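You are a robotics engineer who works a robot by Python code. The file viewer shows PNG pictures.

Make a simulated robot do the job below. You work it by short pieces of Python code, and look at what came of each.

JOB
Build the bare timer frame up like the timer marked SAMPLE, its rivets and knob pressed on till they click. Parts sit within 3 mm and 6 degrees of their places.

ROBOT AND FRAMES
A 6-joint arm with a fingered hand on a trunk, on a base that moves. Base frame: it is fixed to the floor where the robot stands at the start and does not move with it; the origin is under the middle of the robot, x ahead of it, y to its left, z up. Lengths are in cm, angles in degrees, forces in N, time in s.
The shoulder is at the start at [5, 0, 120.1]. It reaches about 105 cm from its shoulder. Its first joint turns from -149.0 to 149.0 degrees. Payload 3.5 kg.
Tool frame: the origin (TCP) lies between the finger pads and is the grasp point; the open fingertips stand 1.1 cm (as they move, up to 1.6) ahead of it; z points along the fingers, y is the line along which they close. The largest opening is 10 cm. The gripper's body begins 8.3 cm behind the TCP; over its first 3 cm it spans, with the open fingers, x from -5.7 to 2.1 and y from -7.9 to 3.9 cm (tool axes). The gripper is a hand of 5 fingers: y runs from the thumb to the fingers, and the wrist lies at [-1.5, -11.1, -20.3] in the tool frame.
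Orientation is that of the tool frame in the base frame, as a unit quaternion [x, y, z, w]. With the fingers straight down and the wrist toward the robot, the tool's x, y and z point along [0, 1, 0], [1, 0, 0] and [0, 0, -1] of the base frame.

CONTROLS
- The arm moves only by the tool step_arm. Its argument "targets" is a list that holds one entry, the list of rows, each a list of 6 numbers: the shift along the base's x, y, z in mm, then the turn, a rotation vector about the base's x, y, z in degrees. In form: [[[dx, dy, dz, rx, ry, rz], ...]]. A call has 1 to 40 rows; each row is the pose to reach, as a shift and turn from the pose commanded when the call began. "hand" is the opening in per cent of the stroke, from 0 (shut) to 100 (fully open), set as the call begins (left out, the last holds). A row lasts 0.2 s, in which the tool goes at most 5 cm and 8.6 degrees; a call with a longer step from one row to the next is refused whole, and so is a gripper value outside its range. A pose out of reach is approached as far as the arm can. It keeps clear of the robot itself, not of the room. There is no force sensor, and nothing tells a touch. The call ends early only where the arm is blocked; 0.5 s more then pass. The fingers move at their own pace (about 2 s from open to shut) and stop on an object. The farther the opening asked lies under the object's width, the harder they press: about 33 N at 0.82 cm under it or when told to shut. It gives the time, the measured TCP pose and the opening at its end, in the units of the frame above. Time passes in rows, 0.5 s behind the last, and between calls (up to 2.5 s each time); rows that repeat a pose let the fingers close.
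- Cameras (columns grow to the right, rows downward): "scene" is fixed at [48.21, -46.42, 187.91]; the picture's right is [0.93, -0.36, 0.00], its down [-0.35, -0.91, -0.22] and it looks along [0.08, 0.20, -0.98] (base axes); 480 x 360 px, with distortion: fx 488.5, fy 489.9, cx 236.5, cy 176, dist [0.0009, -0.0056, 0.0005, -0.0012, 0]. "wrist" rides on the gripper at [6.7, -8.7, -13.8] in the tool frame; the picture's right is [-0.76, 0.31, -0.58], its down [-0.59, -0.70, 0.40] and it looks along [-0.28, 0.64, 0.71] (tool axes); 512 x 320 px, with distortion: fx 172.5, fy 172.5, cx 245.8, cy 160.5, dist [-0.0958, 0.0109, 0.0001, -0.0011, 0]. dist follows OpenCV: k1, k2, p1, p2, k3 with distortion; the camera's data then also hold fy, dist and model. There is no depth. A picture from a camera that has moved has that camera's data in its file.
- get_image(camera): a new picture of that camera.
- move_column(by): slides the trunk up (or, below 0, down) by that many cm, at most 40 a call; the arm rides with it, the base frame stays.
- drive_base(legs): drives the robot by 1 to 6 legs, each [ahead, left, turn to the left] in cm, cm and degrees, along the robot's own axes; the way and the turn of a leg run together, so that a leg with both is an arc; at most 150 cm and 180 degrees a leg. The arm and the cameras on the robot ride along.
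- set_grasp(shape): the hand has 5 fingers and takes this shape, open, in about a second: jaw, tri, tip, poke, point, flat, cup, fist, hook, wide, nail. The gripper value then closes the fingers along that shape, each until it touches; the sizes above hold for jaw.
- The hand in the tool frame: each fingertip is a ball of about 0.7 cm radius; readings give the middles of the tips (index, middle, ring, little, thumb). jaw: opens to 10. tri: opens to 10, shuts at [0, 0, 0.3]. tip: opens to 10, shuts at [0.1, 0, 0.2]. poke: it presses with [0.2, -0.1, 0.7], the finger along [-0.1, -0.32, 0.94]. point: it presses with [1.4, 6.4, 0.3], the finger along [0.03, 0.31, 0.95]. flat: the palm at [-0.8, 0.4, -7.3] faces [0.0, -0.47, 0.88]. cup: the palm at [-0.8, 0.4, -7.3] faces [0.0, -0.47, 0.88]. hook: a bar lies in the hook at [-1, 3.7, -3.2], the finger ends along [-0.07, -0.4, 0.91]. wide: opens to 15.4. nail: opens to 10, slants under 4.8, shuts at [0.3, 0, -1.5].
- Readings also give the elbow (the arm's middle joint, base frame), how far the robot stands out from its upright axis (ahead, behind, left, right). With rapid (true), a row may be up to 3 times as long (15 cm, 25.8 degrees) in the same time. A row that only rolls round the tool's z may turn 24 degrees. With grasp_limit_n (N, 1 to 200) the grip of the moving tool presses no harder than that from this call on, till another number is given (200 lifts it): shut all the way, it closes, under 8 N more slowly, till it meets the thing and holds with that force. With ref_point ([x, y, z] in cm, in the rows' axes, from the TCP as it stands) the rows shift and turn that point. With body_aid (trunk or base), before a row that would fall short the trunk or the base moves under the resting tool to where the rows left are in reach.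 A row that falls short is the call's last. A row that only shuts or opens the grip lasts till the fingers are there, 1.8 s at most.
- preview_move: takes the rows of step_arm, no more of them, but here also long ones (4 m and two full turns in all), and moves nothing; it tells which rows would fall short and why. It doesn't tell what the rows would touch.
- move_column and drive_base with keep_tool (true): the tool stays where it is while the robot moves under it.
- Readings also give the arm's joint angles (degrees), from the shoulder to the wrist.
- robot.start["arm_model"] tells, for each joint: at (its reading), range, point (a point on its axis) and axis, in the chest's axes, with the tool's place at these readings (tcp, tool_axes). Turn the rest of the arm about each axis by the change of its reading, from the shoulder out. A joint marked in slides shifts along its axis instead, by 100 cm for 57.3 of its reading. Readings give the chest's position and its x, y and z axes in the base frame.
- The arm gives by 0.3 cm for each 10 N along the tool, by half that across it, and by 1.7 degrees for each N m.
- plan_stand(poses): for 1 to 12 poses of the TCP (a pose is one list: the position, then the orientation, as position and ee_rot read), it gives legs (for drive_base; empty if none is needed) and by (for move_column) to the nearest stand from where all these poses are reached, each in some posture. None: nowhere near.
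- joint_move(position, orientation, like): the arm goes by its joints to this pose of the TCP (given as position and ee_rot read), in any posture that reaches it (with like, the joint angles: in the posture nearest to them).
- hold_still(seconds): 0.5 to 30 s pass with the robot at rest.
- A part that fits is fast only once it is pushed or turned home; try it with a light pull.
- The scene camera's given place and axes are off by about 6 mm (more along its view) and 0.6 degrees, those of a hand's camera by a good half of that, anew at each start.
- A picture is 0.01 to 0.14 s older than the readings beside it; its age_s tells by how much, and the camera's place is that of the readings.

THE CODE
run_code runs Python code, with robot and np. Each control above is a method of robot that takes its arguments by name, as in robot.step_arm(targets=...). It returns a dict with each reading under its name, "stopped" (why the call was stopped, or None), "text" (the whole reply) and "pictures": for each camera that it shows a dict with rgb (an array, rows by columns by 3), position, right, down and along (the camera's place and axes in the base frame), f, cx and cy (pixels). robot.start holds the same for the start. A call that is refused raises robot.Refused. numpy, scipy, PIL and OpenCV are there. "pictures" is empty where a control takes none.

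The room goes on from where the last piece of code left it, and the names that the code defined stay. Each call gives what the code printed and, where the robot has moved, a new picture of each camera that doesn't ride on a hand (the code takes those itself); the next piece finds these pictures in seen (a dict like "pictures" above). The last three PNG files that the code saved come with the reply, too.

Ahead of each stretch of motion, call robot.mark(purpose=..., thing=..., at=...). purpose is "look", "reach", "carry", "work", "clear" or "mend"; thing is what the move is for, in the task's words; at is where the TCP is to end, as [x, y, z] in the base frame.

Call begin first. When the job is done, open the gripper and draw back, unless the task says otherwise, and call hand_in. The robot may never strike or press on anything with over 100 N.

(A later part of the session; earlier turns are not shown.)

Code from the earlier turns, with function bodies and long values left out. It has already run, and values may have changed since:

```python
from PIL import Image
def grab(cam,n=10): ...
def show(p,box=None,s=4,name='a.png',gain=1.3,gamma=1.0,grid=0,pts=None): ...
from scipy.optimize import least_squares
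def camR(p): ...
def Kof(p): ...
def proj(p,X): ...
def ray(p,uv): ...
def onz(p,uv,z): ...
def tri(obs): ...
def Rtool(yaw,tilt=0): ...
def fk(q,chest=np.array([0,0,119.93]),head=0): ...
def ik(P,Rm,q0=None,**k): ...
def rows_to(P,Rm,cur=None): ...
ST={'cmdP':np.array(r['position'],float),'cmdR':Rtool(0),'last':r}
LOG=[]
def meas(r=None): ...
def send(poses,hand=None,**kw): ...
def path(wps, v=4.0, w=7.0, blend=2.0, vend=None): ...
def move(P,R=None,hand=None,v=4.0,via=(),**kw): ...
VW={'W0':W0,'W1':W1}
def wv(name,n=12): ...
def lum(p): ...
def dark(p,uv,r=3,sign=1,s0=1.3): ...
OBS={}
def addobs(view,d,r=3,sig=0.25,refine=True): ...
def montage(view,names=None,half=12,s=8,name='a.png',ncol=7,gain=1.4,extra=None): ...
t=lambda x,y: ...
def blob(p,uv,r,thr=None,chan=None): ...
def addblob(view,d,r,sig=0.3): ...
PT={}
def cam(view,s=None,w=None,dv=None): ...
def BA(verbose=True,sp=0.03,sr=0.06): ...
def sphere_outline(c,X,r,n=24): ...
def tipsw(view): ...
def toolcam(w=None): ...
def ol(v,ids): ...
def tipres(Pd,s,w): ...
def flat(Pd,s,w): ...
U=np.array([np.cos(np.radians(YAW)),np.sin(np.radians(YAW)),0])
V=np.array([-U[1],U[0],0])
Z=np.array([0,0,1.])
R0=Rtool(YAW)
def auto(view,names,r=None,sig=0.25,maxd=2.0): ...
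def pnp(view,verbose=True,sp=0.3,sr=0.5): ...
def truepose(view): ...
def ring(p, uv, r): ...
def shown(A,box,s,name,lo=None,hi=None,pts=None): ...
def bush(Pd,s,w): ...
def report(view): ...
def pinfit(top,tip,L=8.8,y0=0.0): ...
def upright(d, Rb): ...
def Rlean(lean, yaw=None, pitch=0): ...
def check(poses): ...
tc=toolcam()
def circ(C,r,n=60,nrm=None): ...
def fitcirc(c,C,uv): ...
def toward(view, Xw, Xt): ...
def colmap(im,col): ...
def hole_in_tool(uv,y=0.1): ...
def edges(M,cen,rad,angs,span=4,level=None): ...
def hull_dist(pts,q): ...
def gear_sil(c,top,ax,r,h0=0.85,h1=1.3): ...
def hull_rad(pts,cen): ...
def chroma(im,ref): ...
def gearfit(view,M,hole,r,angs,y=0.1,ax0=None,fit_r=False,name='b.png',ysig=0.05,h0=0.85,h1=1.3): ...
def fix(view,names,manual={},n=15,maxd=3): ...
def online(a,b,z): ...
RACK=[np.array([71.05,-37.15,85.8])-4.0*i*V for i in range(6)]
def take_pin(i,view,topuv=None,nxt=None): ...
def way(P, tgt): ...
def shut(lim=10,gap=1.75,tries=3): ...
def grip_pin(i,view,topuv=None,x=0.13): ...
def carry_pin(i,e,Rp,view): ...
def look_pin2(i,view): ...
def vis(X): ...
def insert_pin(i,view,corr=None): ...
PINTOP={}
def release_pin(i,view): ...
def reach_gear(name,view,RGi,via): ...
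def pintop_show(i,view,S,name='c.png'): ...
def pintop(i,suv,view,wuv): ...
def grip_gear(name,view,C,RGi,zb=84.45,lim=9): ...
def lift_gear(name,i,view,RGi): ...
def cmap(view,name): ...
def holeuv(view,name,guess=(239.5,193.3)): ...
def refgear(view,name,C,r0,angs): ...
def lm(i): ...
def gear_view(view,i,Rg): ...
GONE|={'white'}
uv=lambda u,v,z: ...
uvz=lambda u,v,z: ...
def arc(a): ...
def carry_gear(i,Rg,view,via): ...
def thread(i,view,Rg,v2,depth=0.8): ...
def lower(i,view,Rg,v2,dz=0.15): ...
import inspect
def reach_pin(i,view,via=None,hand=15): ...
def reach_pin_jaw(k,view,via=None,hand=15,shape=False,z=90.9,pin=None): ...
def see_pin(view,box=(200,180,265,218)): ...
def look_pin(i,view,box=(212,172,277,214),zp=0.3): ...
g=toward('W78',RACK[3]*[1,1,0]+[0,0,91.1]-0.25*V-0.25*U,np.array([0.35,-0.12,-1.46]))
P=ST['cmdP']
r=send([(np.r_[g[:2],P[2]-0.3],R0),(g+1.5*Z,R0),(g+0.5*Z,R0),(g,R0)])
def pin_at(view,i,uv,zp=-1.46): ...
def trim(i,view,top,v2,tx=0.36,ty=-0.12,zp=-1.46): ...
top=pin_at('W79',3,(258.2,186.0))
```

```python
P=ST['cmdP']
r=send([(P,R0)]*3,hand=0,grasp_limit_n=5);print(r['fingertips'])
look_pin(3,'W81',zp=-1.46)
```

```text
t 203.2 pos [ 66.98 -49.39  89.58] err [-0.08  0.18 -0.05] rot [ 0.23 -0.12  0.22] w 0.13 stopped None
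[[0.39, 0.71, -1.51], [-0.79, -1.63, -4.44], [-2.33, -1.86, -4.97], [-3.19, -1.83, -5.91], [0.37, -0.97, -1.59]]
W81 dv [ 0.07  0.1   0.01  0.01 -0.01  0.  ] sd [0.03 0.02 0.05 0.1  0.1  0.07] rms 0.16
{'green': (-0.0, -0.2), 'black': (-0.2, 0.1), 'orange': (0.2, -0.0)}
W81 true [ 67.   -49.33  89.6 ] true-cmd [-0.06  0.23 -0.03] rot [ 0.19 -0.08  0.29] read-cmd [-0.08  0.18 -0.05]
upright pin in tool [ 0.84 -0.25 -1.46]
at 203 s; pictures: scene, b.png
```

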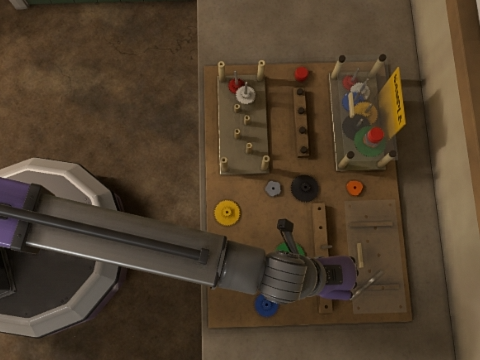

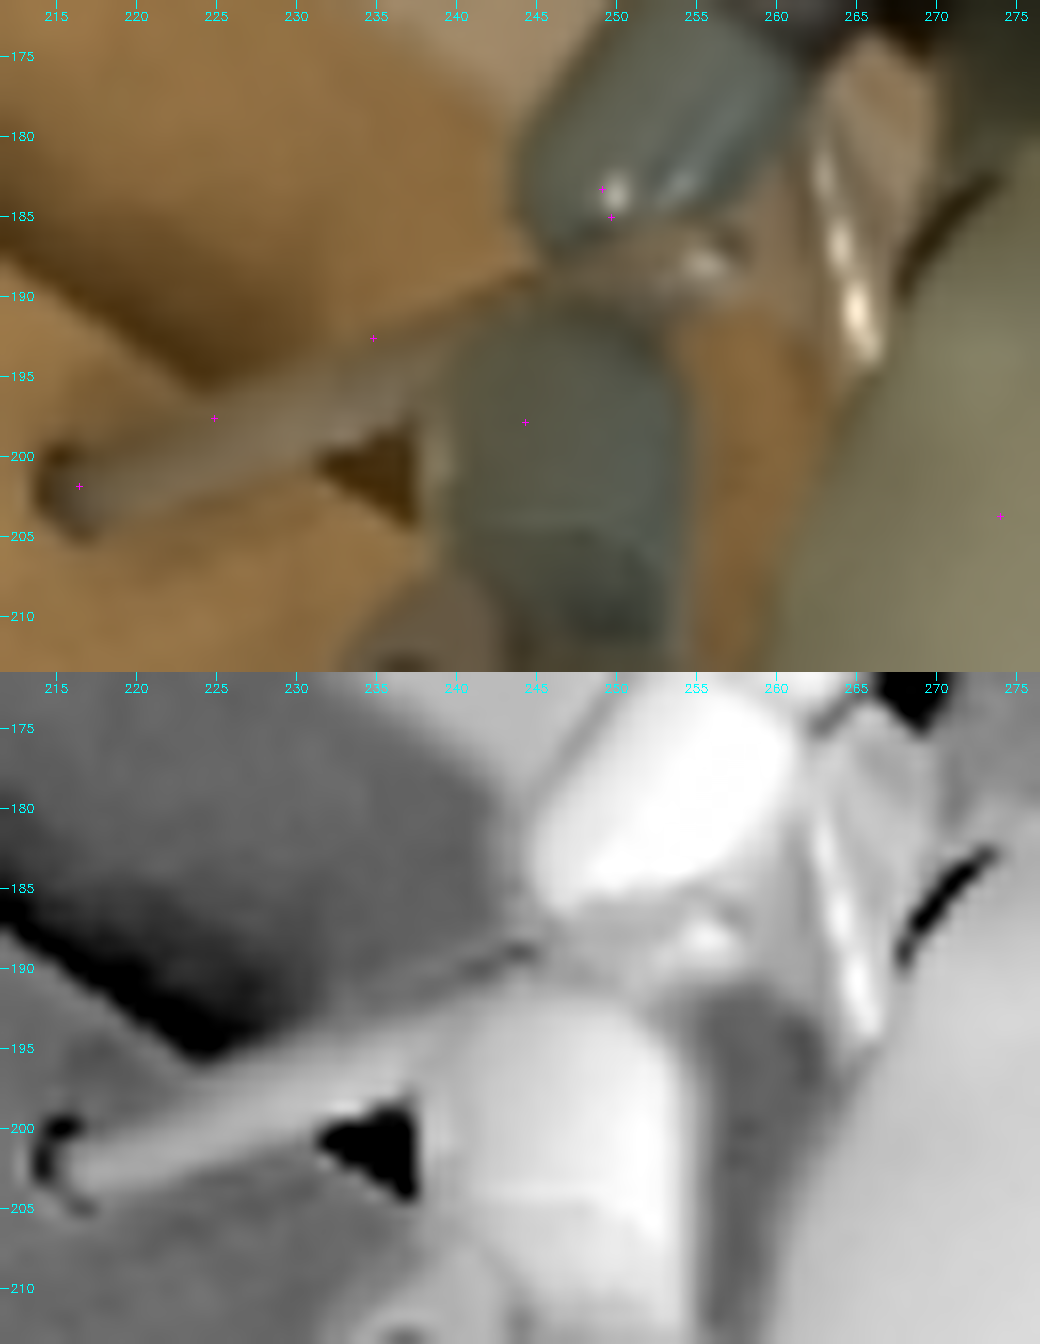

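```python
top=pin_at('W81',3,(255.2,188.0))
b=PT['b3'];robot.mark(purpose='carry',thing='axle pin 3',at=[b[0],b[1],90.6])
P=ST['cmdP']
r=send([(P+h*Z+v*V,R0) for h,v in ((0.2,0.08),(0.6,0.12),(1.0,0.12),(1.1,0.12))]);print(r['fingertips'])
look_pin(3,'W82',zp=-1.46)
```

```text
W81 lean [ 0.08 -0.59] top [ 0.25 -0.17 -2.67] at pinch [ 0.36 -0.18 -1.46]
t 204.3 pos [ 67.1  -49.36  90.73] err [ 0.    0.09 -0.  ] rot [ 0.23 -0.12  0.22] w 0.06 stopped None
[[0.51, 0.74, -1.6], [-0.79, -1.6, -4.63], [-2.3, -1.92, -5.27], [-3.19, -1.7, -5.96], [0.17, -0.97, -1.63]]
W82 dv [ 0.1  -0.06 -0.04 -0.02 -0.    0.03] sd [0.03 0.02 0.05 0.1  0.1  0.07] rms 0.11
{'green': (0.1, -0.2), 'black': (-0.1, 0.1), 'orange': (0.0, 0.0)}
W82 true [ 67.   -49.22  90.76] true-cmd [-0.1   0.23  0.03] rot [ 0.16 -0.07  0.27] read-cmd [ 0.    0.09 -0.  ]
upright pin in tool [ 0.74 -0.21 -1.46]
at 204 s; pictures: scene, b.png
```

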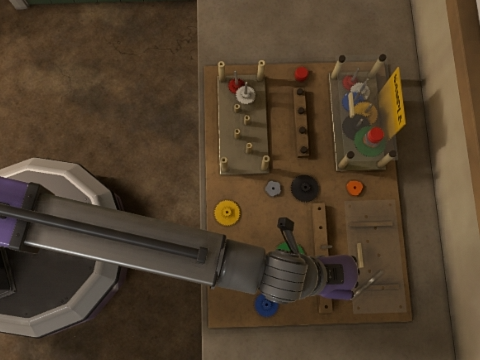

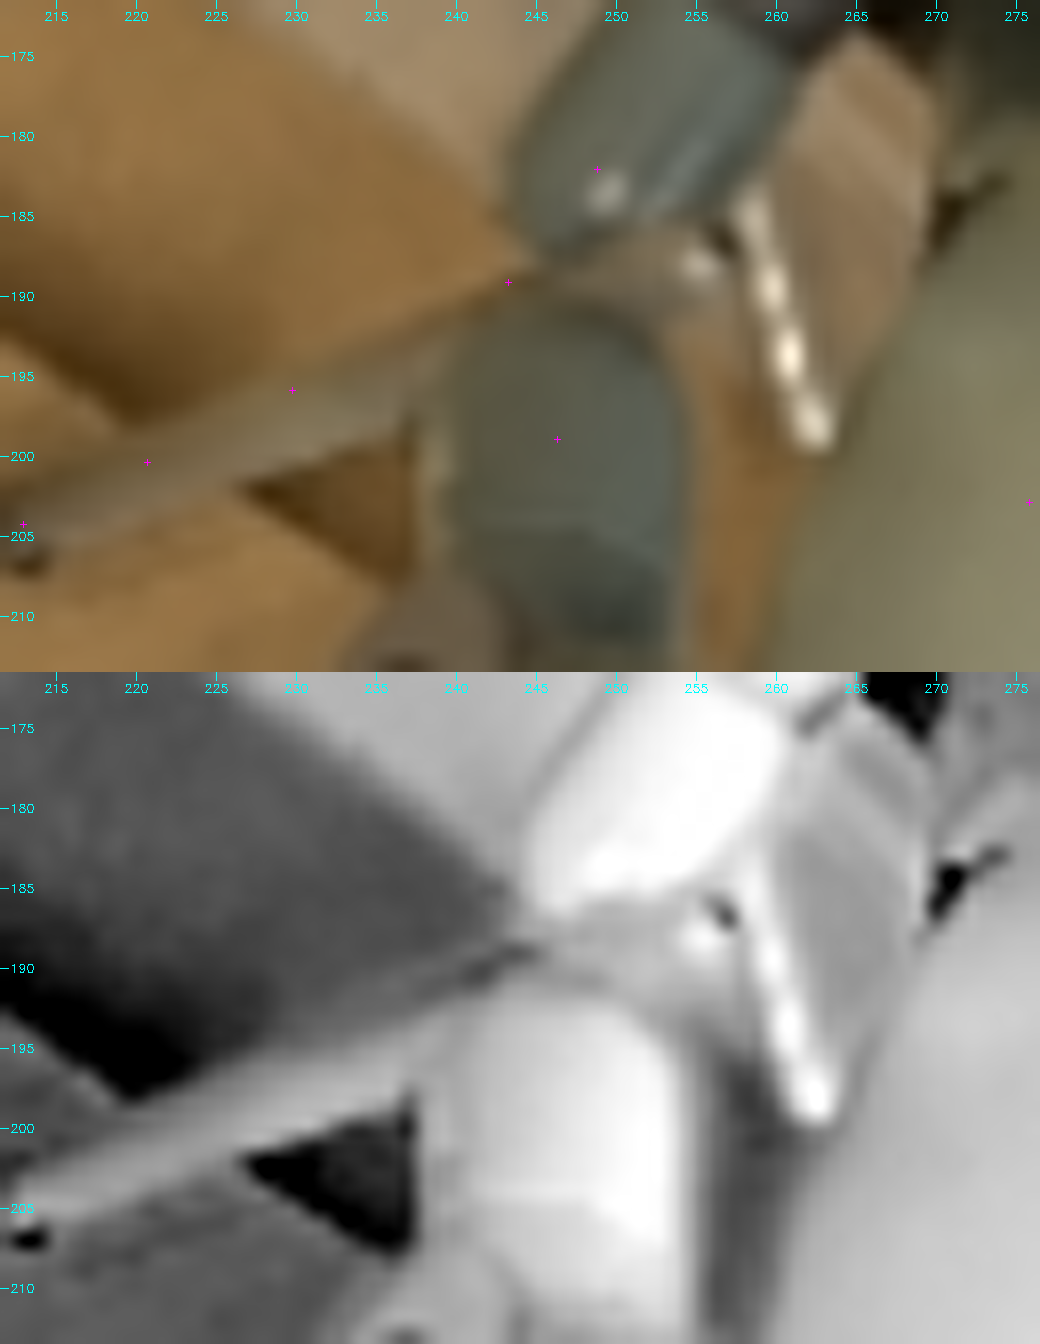

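```python
P=ST['cmdP']
r=send([(P+Z*h+V*v+U*u,R0) for h,v,u in ((0.4,-0.03,0),(1.1,-0.08,0),(2.0,-0.1,0.1),(2.9,0,0.6),(3.5,0.2,1.3),(3.7,0.4,1.8))]);print(r['fingertips'])
def see_pin(view,box=(200,178,265,216)):
    p=wv(view,25);im=p['rgb'];ch=(im[...,2]/(im.sum(2)+10))
    pts=np.r_[proj(tc,[(0.36,-0.18,z) for z in (-2.67,6.08)])]
    a=show(p,box,17,'b.png',1.7,0.9,5,pts=pts);b=shown(ch,box,17,'b.png')
    Image.fromarray(np.vstack([a,b])).save('b.png')
see_pin('W83')
```

```text
t 206.0 pos [ 68.85 -49.61  94.38] err [-0.08  0.07 -0.05] rot [ 0.23 -0.12  0.12] w 0.06 stopped None
[[0.51, 0.74, -1.6], [-0.79, -1.6, -4.63], [-2.3, -1.92, -5.27], [-3.19, -1.7, -5.96], [0.17, -0.97, -1.63]]
at 206 s; pictures: scene, b.png
```

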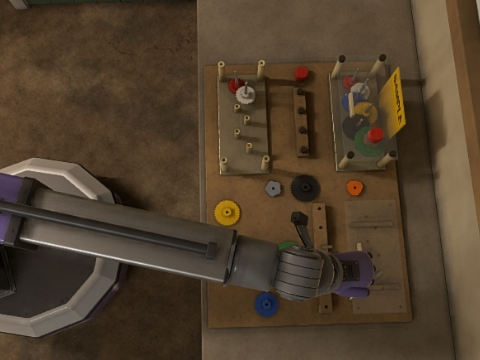

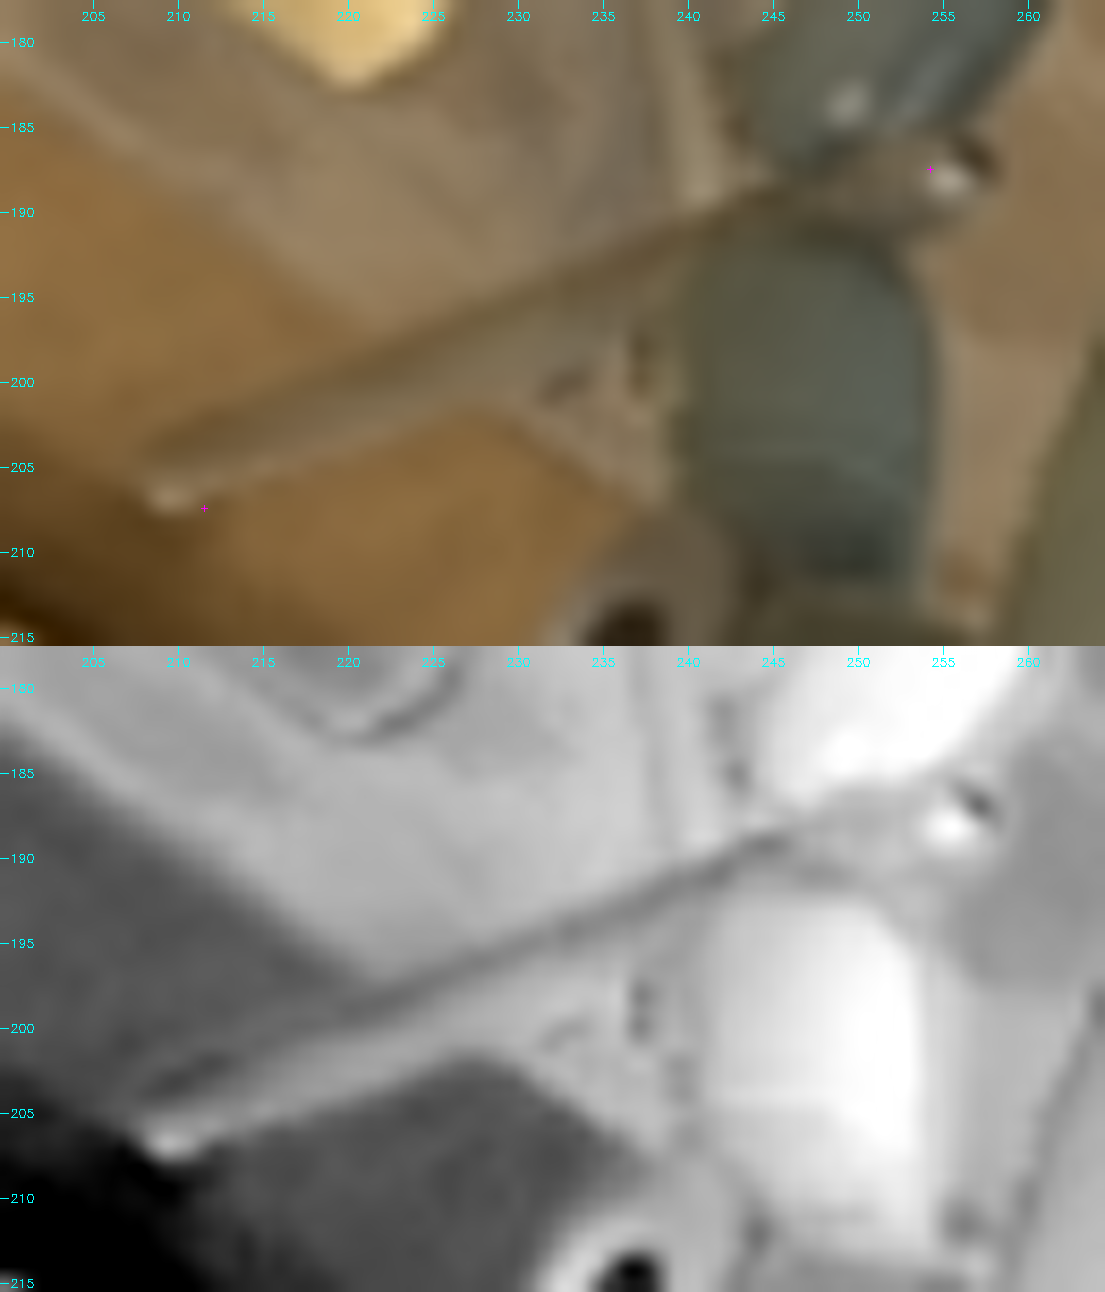

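```python
def pinfit(top,tip,L=8.75,y0=-0.18,z0=-1.55):
    def f(a):
        d=np.array([a[1],a[2],1]);d/=np.linalg.norm(d);g=np.array([a[0],y0,z0]);T=g-a[3]*d
        return (proj(tc,[T,T+L*d])-np.array([top,tip])).ravel()
    a=least_squares(f,[0,0,0,1]).x;d=np.array([a[1],a[2],1]);d/=np.linalg.norm(d);e=np.array([a[0],y0,z0])+(L-a[3])*d
    print('pin x0,slide',a[0].round(2),a[3].round(2),'tilt',np.degrees(a[1:3]),'tip',e);return e,d
e,d=pinfit((254.9,188.0),(209.5,205.3));Rp=upright(d,R0)
def look_pin2(i,view):
    b=PT['b%d'%(i+1)]
    P,R=fix(view,[n for n in ['pFL','pFR','b3','b4','b5','b6','pNL','pNR','yellow','sFL','sFR','gray','green','blue','black','r1'] if n not in GONE and n!='b%d'%(i+1) and vis(PT[n])],n=25)
    print('tip-bush',P+R@e-b)
    p=VW[view];im=p['rgb'];ch=(im[...,2]/(im.sum(2)+10));c=cam(view)
    pts=np.r_[proj(tc,[e]),proj(c,b)];box=(195,180,262,220)
    a=show(p,box,16,'b.png',1.5,0.9,5,pts=pts);b_=shown(ch,box,16,'b.png')
    Image.fromarray(np.vstack([a,b_])).save('b.png')
    S=grab('scene',15);q=proj(cam('S0'),[b,P+R@e]);show(S,(int(q[0,0])-18,int(q[0,1])-22,int(q[0,0])+18,int(q[0,1])+12),16,'c.png',1.6,0.9,5,pts=q)
def carry_pin(i,e,Rp,view):
    b=PT['b%d'%(i+1)];P=ST['cmdP']
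    tgt=b+0.8*Z-Rp@e-np.array([-0.12,0.18,0.0]);z=max(tgt[2]+1.6,96.0)
    via=[(np.r_[(P+4*V)[:2],max(P[2],z-0.8)],ST['cmdR']),(np.r_[(np.array([63.59,-24.53,0])+3.6*U)[:2],z],Rp),(np.r_[(tgt+2.5*U-3.0*V)[:2],z],Rp),(tgt+1.2*Z,Rp)]
    move(tgt,Rp,via=via,v=3.0);print(ST['last']['fingertips'])
    look_pin2(i,view)
carry_pin(2,e,Rp,'W84')
```

```text
pin x0,slide 0.34 1.13 tilt [2.87 0.65] tip [ 0.72 -0.09  6.06]
t 210.2 pos [ 62.89 -10.53  93.66] err [-0.15  0.12  0.  ] rot [-0.06 -0.14  0.13] w 0.09 stopped None
[[0.41, 0.62, -1.54], [-0.79, -1.6, -4.63], [-2.3, -1.92, -5.27], [-3.19, -1.7, -5.96], [0.24, -1.04, -1.61]]
W84 dv [-0.14  0.05 -0.07  0.05  0.01 -0.12] sd [0.02 0.02 0.03 0.09 0.08 0.07] rms 0.15
{'pFL': (0.0, -0.2), 'pFR': (0.1, 0.2), 'pNL': (0.0, 0.2), 'yellow': (-0.3, 0.1), 'sFL': (-0.3, -0.1), 'sFR': (-0.0, -0.0), 'r1': (0.1, -0.0)}
W84 true [ 62.79 -10.48  93.69] true-cmd [-0.25  0.17  0.04] rot [-0.11 -0.16  0.17] read-cmd [-0.15  0.12  0.  ]
tip-bush [-0.12 -0.02  0.84]
at 210 s; pictures: scene, b.png, c.png
```

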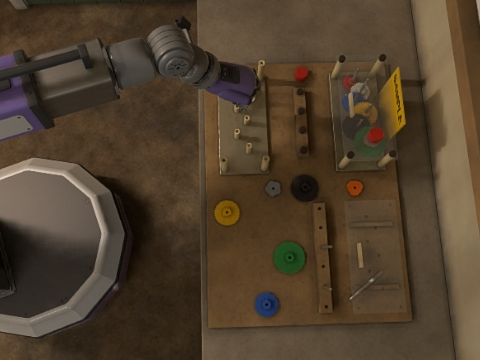

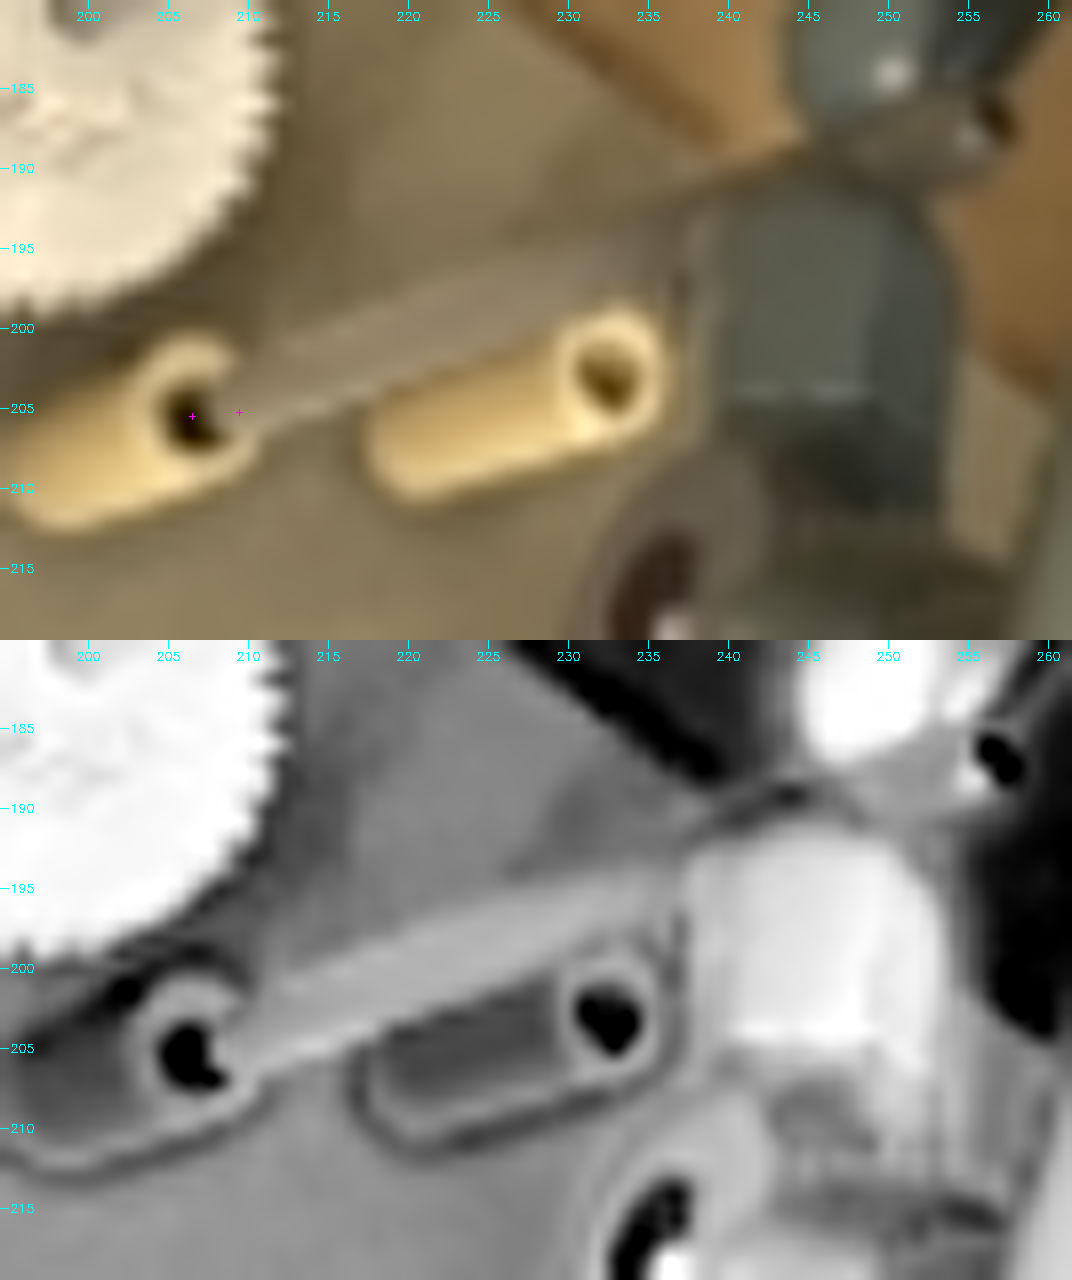

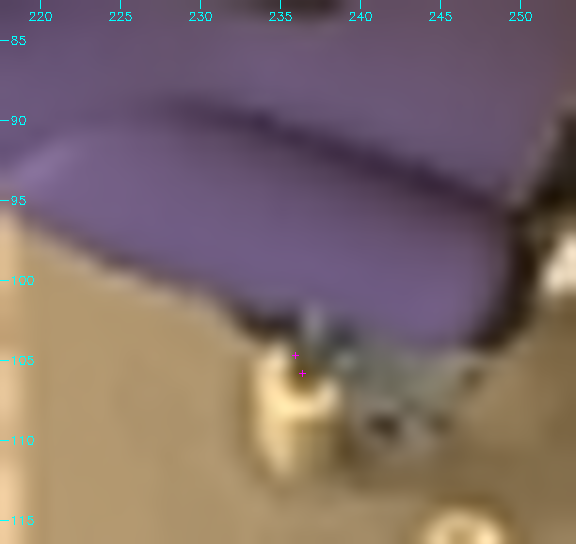

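```python
insert_pin(2,'W84')
p=VW['W84i'];show(p,(200,170,275,225),13,'b.png',1.5,0.9,5,pts=proj(cam('W84i'),[PT['b3'],PT['b3']*[1,1,0]+[0,0,92.96]]))
```

```text
t 211.9 pos [ 62.95 -10.54  90.21] err [-0.21  0.09 -0.04] rot [-0.06 -0.14  0.29] w 0.1 stopped None
[[0.41, 0.62, -1.54], [-0.79, -1.6, -4.63], [-2.3, -1.92, -5.27], [-3.19, -1.7, -5.96], [0.27, -0.94, -1.67]]
at 212 s; pictures: scene, b.png
```

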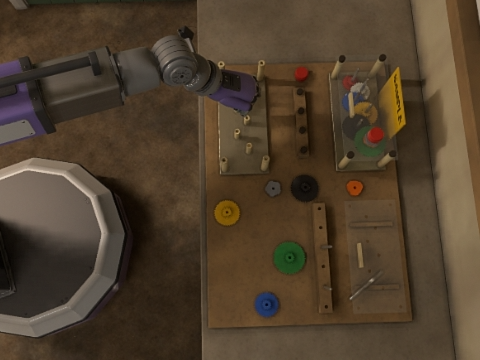

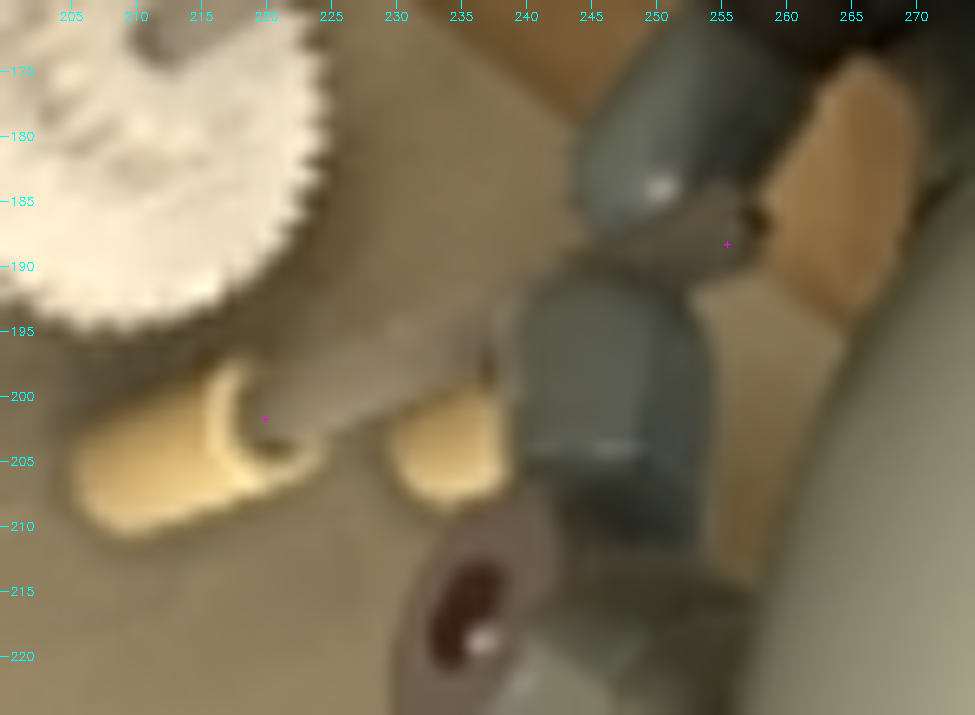

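```python
def release_pin(i,view):
    robot.mark(purpose='clear',thing='axle pin %d'%(i+1),at=list(ST['cmdP']+5.0*Z))
    P=ST['cmdP'];R=ST['cmdR']
    r=send([(P,R),(P,R),(P+0.2*Z,R),(P+1.2*Z,R),(P+2.8*Z,R),(P+4.2*Z,R),(P+5.0*Z,R)],hand=20,grasp_limit_n=200);print(r['fingertips'])
    GONE.add('b%d'%(i+1));fix(view,lm(i),n=20)
release_pin(2,'W85')
S=grab('scene',20);pintop_show(2,'W85',S)
```

```text
t 214.9 pos [ 63.16 -10.62  95.17] err [ 0.    0.01 -0.08] rot [-0.06 -0.14  0.13] w 2.03 stopped None
[[0.37, 1.85, -1.38], [-0.86, -1.22, -3.24], [-2.33, -1.69, -4.13], [-3.34, -1.46, -4.91], [0.36, -1.72, -1.47]]
W85 dv [ 0.06 -0.04  0.03  0.08 -0.05 -0.08] sd [0.02 0.02 0.04 0.08 0.08 0.06] rms 0.23
{'pFL': (-0.1, -0.3), 'pFR': (0.3, 0.2), 'pNL': (-0.0, 0.3), 'yellow': (0.1, 0.0), 'sFL': (0.0, 0.3), 'sFR': (0.1, -0.5), 'blue': (-0.3, -0.2), 'r1': (0.2, -0.1)}
W85 true [ 63.04 -10.51  95.22] true-cmd [-0.12  0.13 -0.03] rot [ 0.01 -0.12  0.14] read-cmd [ 0.    0.01 -0.08]
at 215 s; pictures: scene, c.png
```

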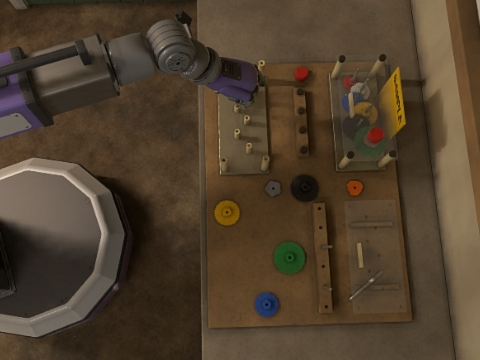

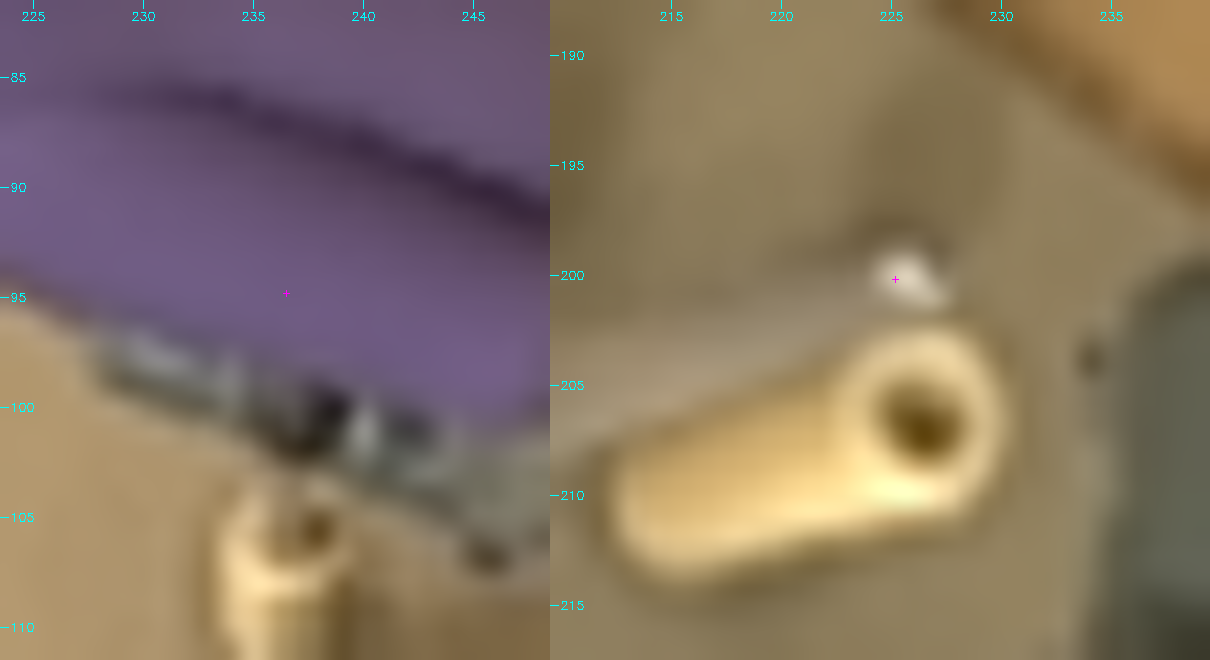

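```python
T=onz(cam('W85'),[(225.3,200.3)],92.96)[0];T[2]=93.05;PINTOP[2]=T;print(T-PT['b3'])
def reach_gear(name,view,via,shape=True):
    g=np.array([PT[name][0],PT[name][1],83.61+1.1+1.0])+0.02*V+0.05*U-np.array([-0.1,0.15,0.0])
    robot.mark(purpose='reach',thing=name+' gear',at=list(g-1.0*Z))
    if shape: ST['last']=robot.set_grasp(shape='tri')
    move(g,R0,via=via+[(g+4*Z+0.8*V,R0)],hand=26,v=3.6,grasp_limit_n=200);print(ST['last']['fingertips'])
    P,R=fix(view,[n for n in ['yellow','green','gray','black','blue','orange','pNL','pNR','r4'] if n not in GONE and (vis(PT[n]) or n==name)])
    c=cam(view);q=OBS[(view,name)][0];C=onz(c,[q],PT[name][2])[0];print(C,PT[name],'in tool',R.T@(C-P))
    show(VW[view],(190,155,285,240),10,'b.png',1.6,0.9,5,pts=np.r_[proj(c,C),proj(tc,VW[view]['tips'][[0,1,4]])]);return C
C=reach_gear('blue','W86',[(np.array([58.5,-27.0,95.3]),R0)])
```

```text
[-0.01 -0.01  6.28]
t 220.1 pos [ 53.51 -51.46  85.78] err [-0.04  0.03  0.07] rot [-0.07  0.09  0.38] w 2.54 stopped None
[[0.9, 2.03, 0.45], [-0.85, 1.94, 0.42], [-2.33, -1.69, -4.13], [-3.28, -1.68, -4.93], [-0.08, -2.11, 0.27]]
W86 dv [ 0.13 -0.01 -0.12  0.   -0.05 -0.03] sd [0.03 0.02 0.04 0.09 0.09 0.07] rms 0.23
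{'green': (0.1, 0.4), 'gray': (0.0, 0.2), 'black': (-0.1, -0.3), 'blue': (-0.3, -0.3), 'orange': (0.3, -0.0)}
W86 true [ 53.63 -51.39  85.66] true-cmd [ 0.08  0.1  -0.05] rot [-0.03 -0.    0.37] read-cmd [-0.04  0.03  0.07]
[ 53.37 -51.38  84.73] [ 53.4  -51.35  84.73] in tool [-0.08 -0.25  0.93]
at 220 s; pictures: scene, b.png
```

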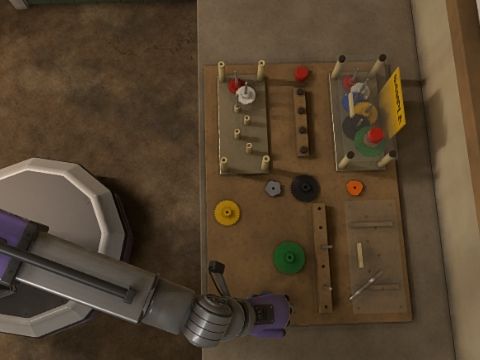

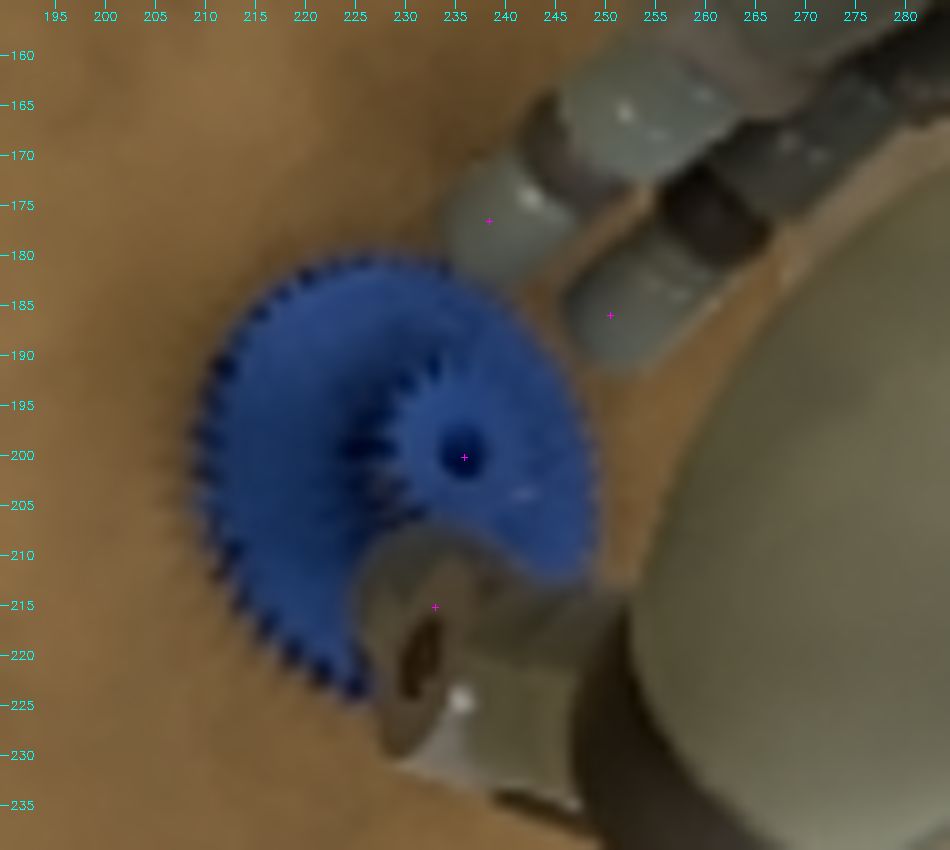

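```python
def grip_gear(name,view,C,v2,dz=0.12):
    g=toward(view,np.array([C[0],C[1],83.76-dz]),np.array([-0.02,0.0,1.1]));P=ST['cmdP']
    send([(np.r_[g[:2],P[2]-0.3],R0),(g+0.25*Z,R0),(g,R0)])
    r=send([(g,R0)]*3,hand=0,grasp_limit_n=8);print(r['fingertips'])
    P,R=fix(v2,[n for n in ['yellow','green','gray','black','blue','orange','pNL','pNR','r4'] if n not in GONE and vis(PT[n]) and n!=name])
    show(VW[v2],(195,155,290,240),10,'b.png',1.8,0.9,5,pts=np.r_[proj(cam(v2),C),proj(tc,VW[v2]['tips'][[0,1,4]])])
    print('gear top in tool',R.T@(C-P))
grip_gear('blue','W86',C,'W87')
```

```text
t 221.2 pos [ 53.35 -51.28  84.91] err [0.06 0.18 0.12] rot [-0.16  0.03  0.44] w 2.61 stopped None
t 222.6 pos [ 53.35 -51.29  84.88] err [0.06 0.17 0.09] rot [-0.04  0.25  0.38] w 1.51 stopped None
[[0.96, 1.33, 0.32], [-0.96, 1.56, 0.29], [-2.32, -1.81, -4.56], [-3.2, -1.73, -5.48], [0.04, -1.77, 0.31]]
W87 dv [ 0.03 -0.04 -0.03  0.02 -0.04 -0.03] sd [0.05 0.03 0.05 0.09 0.1  0.09] rms 0.23
{'green': (-0.1, 0.2), 'gray': (0.3, 0.1), 'black': (-0.2, -0.4)}
W87 true [ 53.24 -51.31  84.82] true-cmd [-0.05  0.15  0.03] rot [-0.07  0.08  0.39] read-cmd [0.06 0.17 0.09]
gear top in tool [-0.03  0.14  0.09]
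at 223 s; pictures: scene, b.png
```

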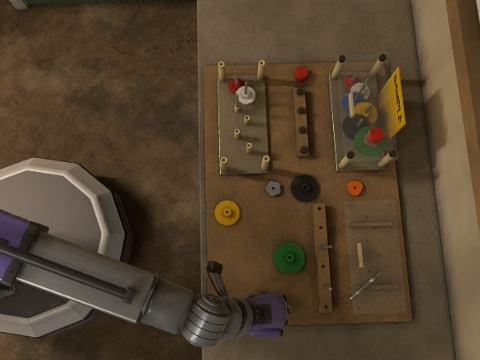

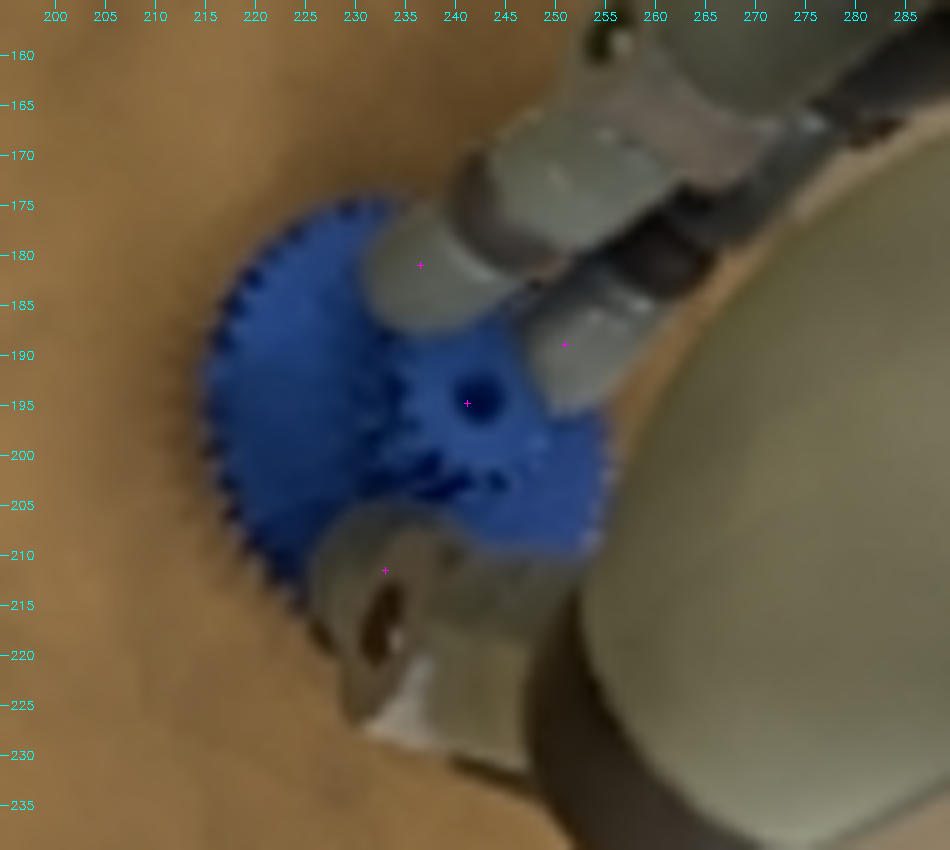

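```python
b=PT['b3'];robot.mark(purpose='carry',thing='blue gear',at=[b[0],b[1],b[2]+1.45])
P=ST['cmdP']
r=send([(P+h*Z,R0) for h in (-0.08,0.1,0.5,1.2,1.9,2.3)]);print(r['fingertips'])
GONE.add('blue')
fix('W88',[n for n in ['yellow','green','gray','black','orange','pNL','pNR','r4'] if n not in GONE and vis(PT[n])],n=25)
q=dark(VW['W88'],(242.4,194.6),4,s0=2);print(q,dark(VW['W87'],(242.4,194.6),4,s0=2))
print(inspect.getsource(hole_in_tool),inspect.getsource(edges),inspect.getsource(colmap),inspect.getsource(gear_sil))
a=show(VW['W87'],(205,165,275,230),10,'b.png',1.8,0.9,5);b_=show(VW['W88'],(205,165,275,230),10,'b.png',1.8,0.9,5)
Image.fromarray(np.hstack([a,b_])).save('b.png')
```

```text
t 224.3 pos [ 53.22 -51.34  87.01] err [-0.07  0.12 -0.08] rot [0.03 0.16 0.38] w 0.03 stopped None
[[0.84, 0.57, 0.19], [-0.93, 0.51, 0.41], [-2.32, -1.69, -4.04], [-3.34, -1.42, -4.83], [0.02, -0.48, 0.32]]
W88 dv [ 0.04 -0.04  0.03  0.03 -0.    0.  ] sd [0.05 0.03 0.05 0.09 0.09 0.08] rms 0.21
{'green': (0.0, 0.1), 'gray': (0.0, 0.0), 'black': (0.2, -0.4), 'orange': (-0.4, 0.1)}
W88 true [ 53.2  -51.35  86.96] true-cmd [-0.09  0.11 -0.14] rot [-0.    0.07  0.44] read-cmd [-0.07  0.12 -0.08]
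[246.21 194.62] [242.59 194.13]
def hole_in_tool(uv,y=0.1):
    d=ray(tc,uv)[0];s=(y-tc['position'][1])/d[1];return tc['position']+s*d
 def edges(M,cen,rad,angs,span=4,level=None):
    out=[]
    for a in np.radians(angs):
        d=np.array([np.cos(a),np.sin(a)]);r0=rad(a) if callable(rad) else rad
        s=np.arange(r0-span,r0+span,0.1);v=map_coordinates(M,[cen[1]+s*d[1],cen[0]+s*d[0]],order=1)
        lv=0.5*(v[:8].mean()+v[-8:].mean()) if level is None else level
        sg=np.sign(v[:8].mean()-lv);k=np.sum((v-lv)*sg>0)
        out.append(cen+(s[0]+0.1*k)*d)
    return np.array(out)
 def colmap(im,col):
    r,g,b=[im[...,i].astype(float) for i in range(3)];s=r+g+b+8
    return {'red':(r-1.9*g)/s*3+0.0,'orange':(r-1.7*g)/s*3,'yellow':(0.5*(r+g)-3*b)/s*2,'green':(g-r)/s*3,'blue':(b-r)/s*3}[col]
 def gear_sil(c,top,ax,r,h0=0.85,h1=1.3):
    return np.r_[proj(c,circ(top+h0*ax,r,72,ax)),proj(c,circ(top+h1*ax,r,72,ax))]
at 224 s; pictures: scene, b.png
```

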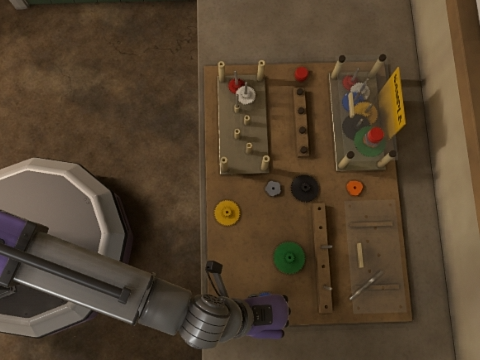

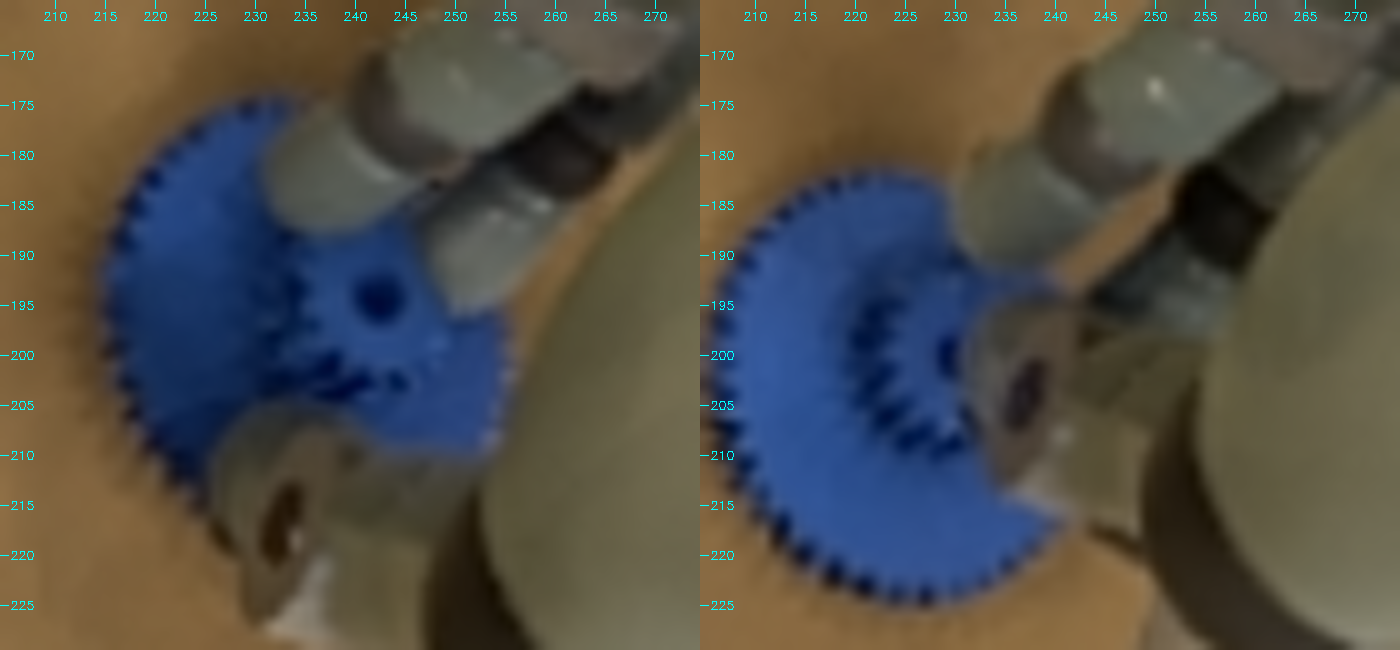

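```python
GONE.discard('blue')
for k in range(len(LOG)):
    r=LOG[k][2]
    if r['shape']=='tri' and LOG[k][0][2]<88: print(k,r['time_s'],LOG[k][0].round(2),r['position'],r['grip_width'],r['fingertips'])
report('W50')
box=(205,165,275,230)
ims=[show(VW[v],box,8,'a.png',1.4 if v<'W6' else 1.8,0.9,5,pts=proj(tc,VW[v]['tips'][[0,1,4]])) for v in ['W50','W51','W87']]
Image.fromarray(np.hstack(ims)).save('a.png')
```

```text
59 128.5 [ 46.17 -45.89  85.8 ] [46.04, -45.82, 85.72] 3.09 [[0.97, 2.14, 0.39], [-0.89, 2.07, 0.4], [-2.28, -1.73, -4.09], [-3.31, -1.55, -4.76], [0.01, -2.61, 0.3]]
60 129.4 [ 46.22 -45.97  84.73] [46.14, -45.93, 84.71] 2.62 [[0.82, 2.07, 0.4], [-0.93, 1.86, 0.46], [-2.28, -1.73, -4.09], [-3.28, -1.56, -4.91], [-0.03, -2.03, 0.25]]
61 130.7 [ 46.22 -45.97  84.73] [46.15, -45.94, 84.74] 1.94 [[0.79, 1.1, 0.29], [-0.98, 1.77, 0.35], [-2.28, -1.73, -4.09], [-3.28, -1.56, -4.91], [0.03, -2.01, 0.29]]
62 132.3 [ 46.22 -45.97  86.73] [46.07, -45.9, 86.76] 1.99 [[0.79, 1.1, 0.29], [-0.92, 1.9, 0.51], [-2.26, -2.0, -5.26], [-3.09, -1.75, -6.11], [-0.04, -1.85, 0.23]]
63 134.8 [ 56.5 -32.5  87.3] [56.31, -32.28, 87.18] 1.99 [[0.79, 1.1, 0.29], [-0.88, 2.0, 0.5], [-2.31, -1.79, -5.51], [-3.19, -1.79, -6.22], [-0.04, -1.85, 0.23]]
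66 142.2 [65.91 -8.41 87.7 ] [65.73, -8.32, 87.74] 2.0 [[0.79, 1.1, 0.29], [-0.89, 1.92, 0.45], [-2.31, -1.79, -5.51], [-3.19, -1.79, -6.22], [-0.04, -1.85, 0.23]]
101 220.1 [ 53.55 -51.49  85.71] [53.51, -51.46, 85.78] 2.54 [[0.9, 2.03, 0.45], [-0.85, 1.94, 0.42], [-2.33, -1.69, -4.13], [-3.28, -1.68, -4.93], [-0.08, -2.11, 0.27]]
102 221.2 [ 53.29 -51.46  84.79] [53.35, -51.28, 84.91] 2.61 [[0.9, 2.03, 0.45], [-0.85, 1.94, 0.42], [-2.33, -1.69, -4.13], [-3.28, -1.68, -4.93], [-0.08, -2.11, 0.27]]
103 222.6 [ 53.29 -51.46  84.79] [53.35, -51.29, 84.88] 1.51 [[0.96, 1.33, 0.32], [-0.96, 1.56, 0.29], [-2.32, -1.81, -4.56], [-3.2, -1.73, -5.48], [0.04, -1.77, 0.31]]
104 224.3 [ 53.29 -51.46  87.09] [53.22, -51.34, 87.01] 0.03 [[0.84, 0.57, 0.19], [-0.93, 0.51, 0.41], [-2.32, -1.69, -4.04], [-3.34, -1.42, -4.83], [0.02, -0.48, 0.32]]
W50 true [ 46.18 -45.85  84.73] true-cmd [-0.04  0.12  0.  ] rot [-0.26 -0.03  0.22] read-cmd [-0.07  0.03  0.01]
at 224 s; pictures: a.png
```

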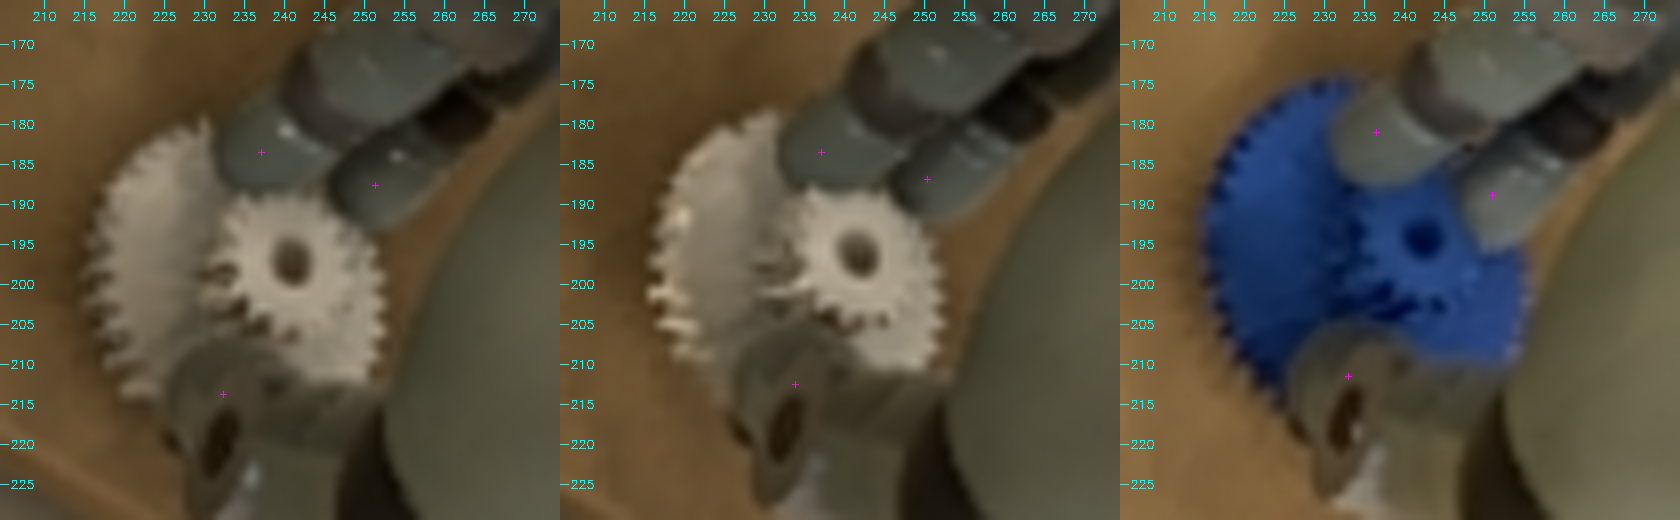

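```python
robot.mark(purpose='mend',thing='blue gear',at=[53.4,-51.4,84.7])
q=dark(VW['W88'],(230.3,200.2),3,s0=1.5);C=onz(cam('W88'),[(230.5,200.3)],84.73)[0];print(q,C)
P=ST['cmdP']
r=send([(P,R0),(P-0.2*Z,R0),(P-0.6*Z,R0),(P-1.1*Z,R0)],hand=27,grasp_limit_n=200);print(r['fingertips'])
def look_gear(name,view):
    P,R=fix(view,[n for n in ['yellow','green','gray','black','blue','orange','pNL','pNR','r4'] if n not in GONE and (vis(PT[n]) or n==name)])
    c=cam(view);q=OBS[(view,name)][0];C=onz(c,[q],PT[name][2])[0];print(C,PT[name],'in tool',R.T@(C-P))
    show(VW[view],(190,155,285,240),10,'b.png',1.6,0.9,5,pts=np.r_[proj(c,C),proj(tc,VW[view]['tips'][[0,1,4]])]);return C
PT['blue']=C.copy()
C=look_gear('blue','W89')
```

```text
[231.55 199.99] [ 53.26 -51.42  84.73]
t 226.1 pos [ 53.43 -51.44  86.07] err [0.14 0.02 0.08] rot [-0.07  0.09  0.44] w 2.71 stopped None
[[0.86, 2.11, 0.42], [-0.86, 2.1, 0.43], [-2.43, -1.69, -3.99], [-3.31, -1.58, -4.82], [-0.02, -2.11, 0.27]]
W89 dv [ 0.09  0.04 -0.01 -0.02 -0.03  0.03] sd [0.03 0.02 0.04 0.09 0.08 0.07] rms 0.14
{'green': (-0.1, 0.1), 'gray': (-0.1, 0.3), 'black': (0.0, -0.2), 'blue': (-0.0, -0.2), 'orange': (0.1, -0.1)}
W89 true [ 53.18 -51.39  86.03] true-cmd [-0.12  0.08  0.04] rot [-0.04  0.06  0.36] read-cmd [0.14 0.02 0.08]
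[ 53.23 -51.43  84.73] [ 53.26 -51.42  84.73] in tool [-0.02  0.07  1.3 ]
at 226 s; pictures: scene, b.png
```

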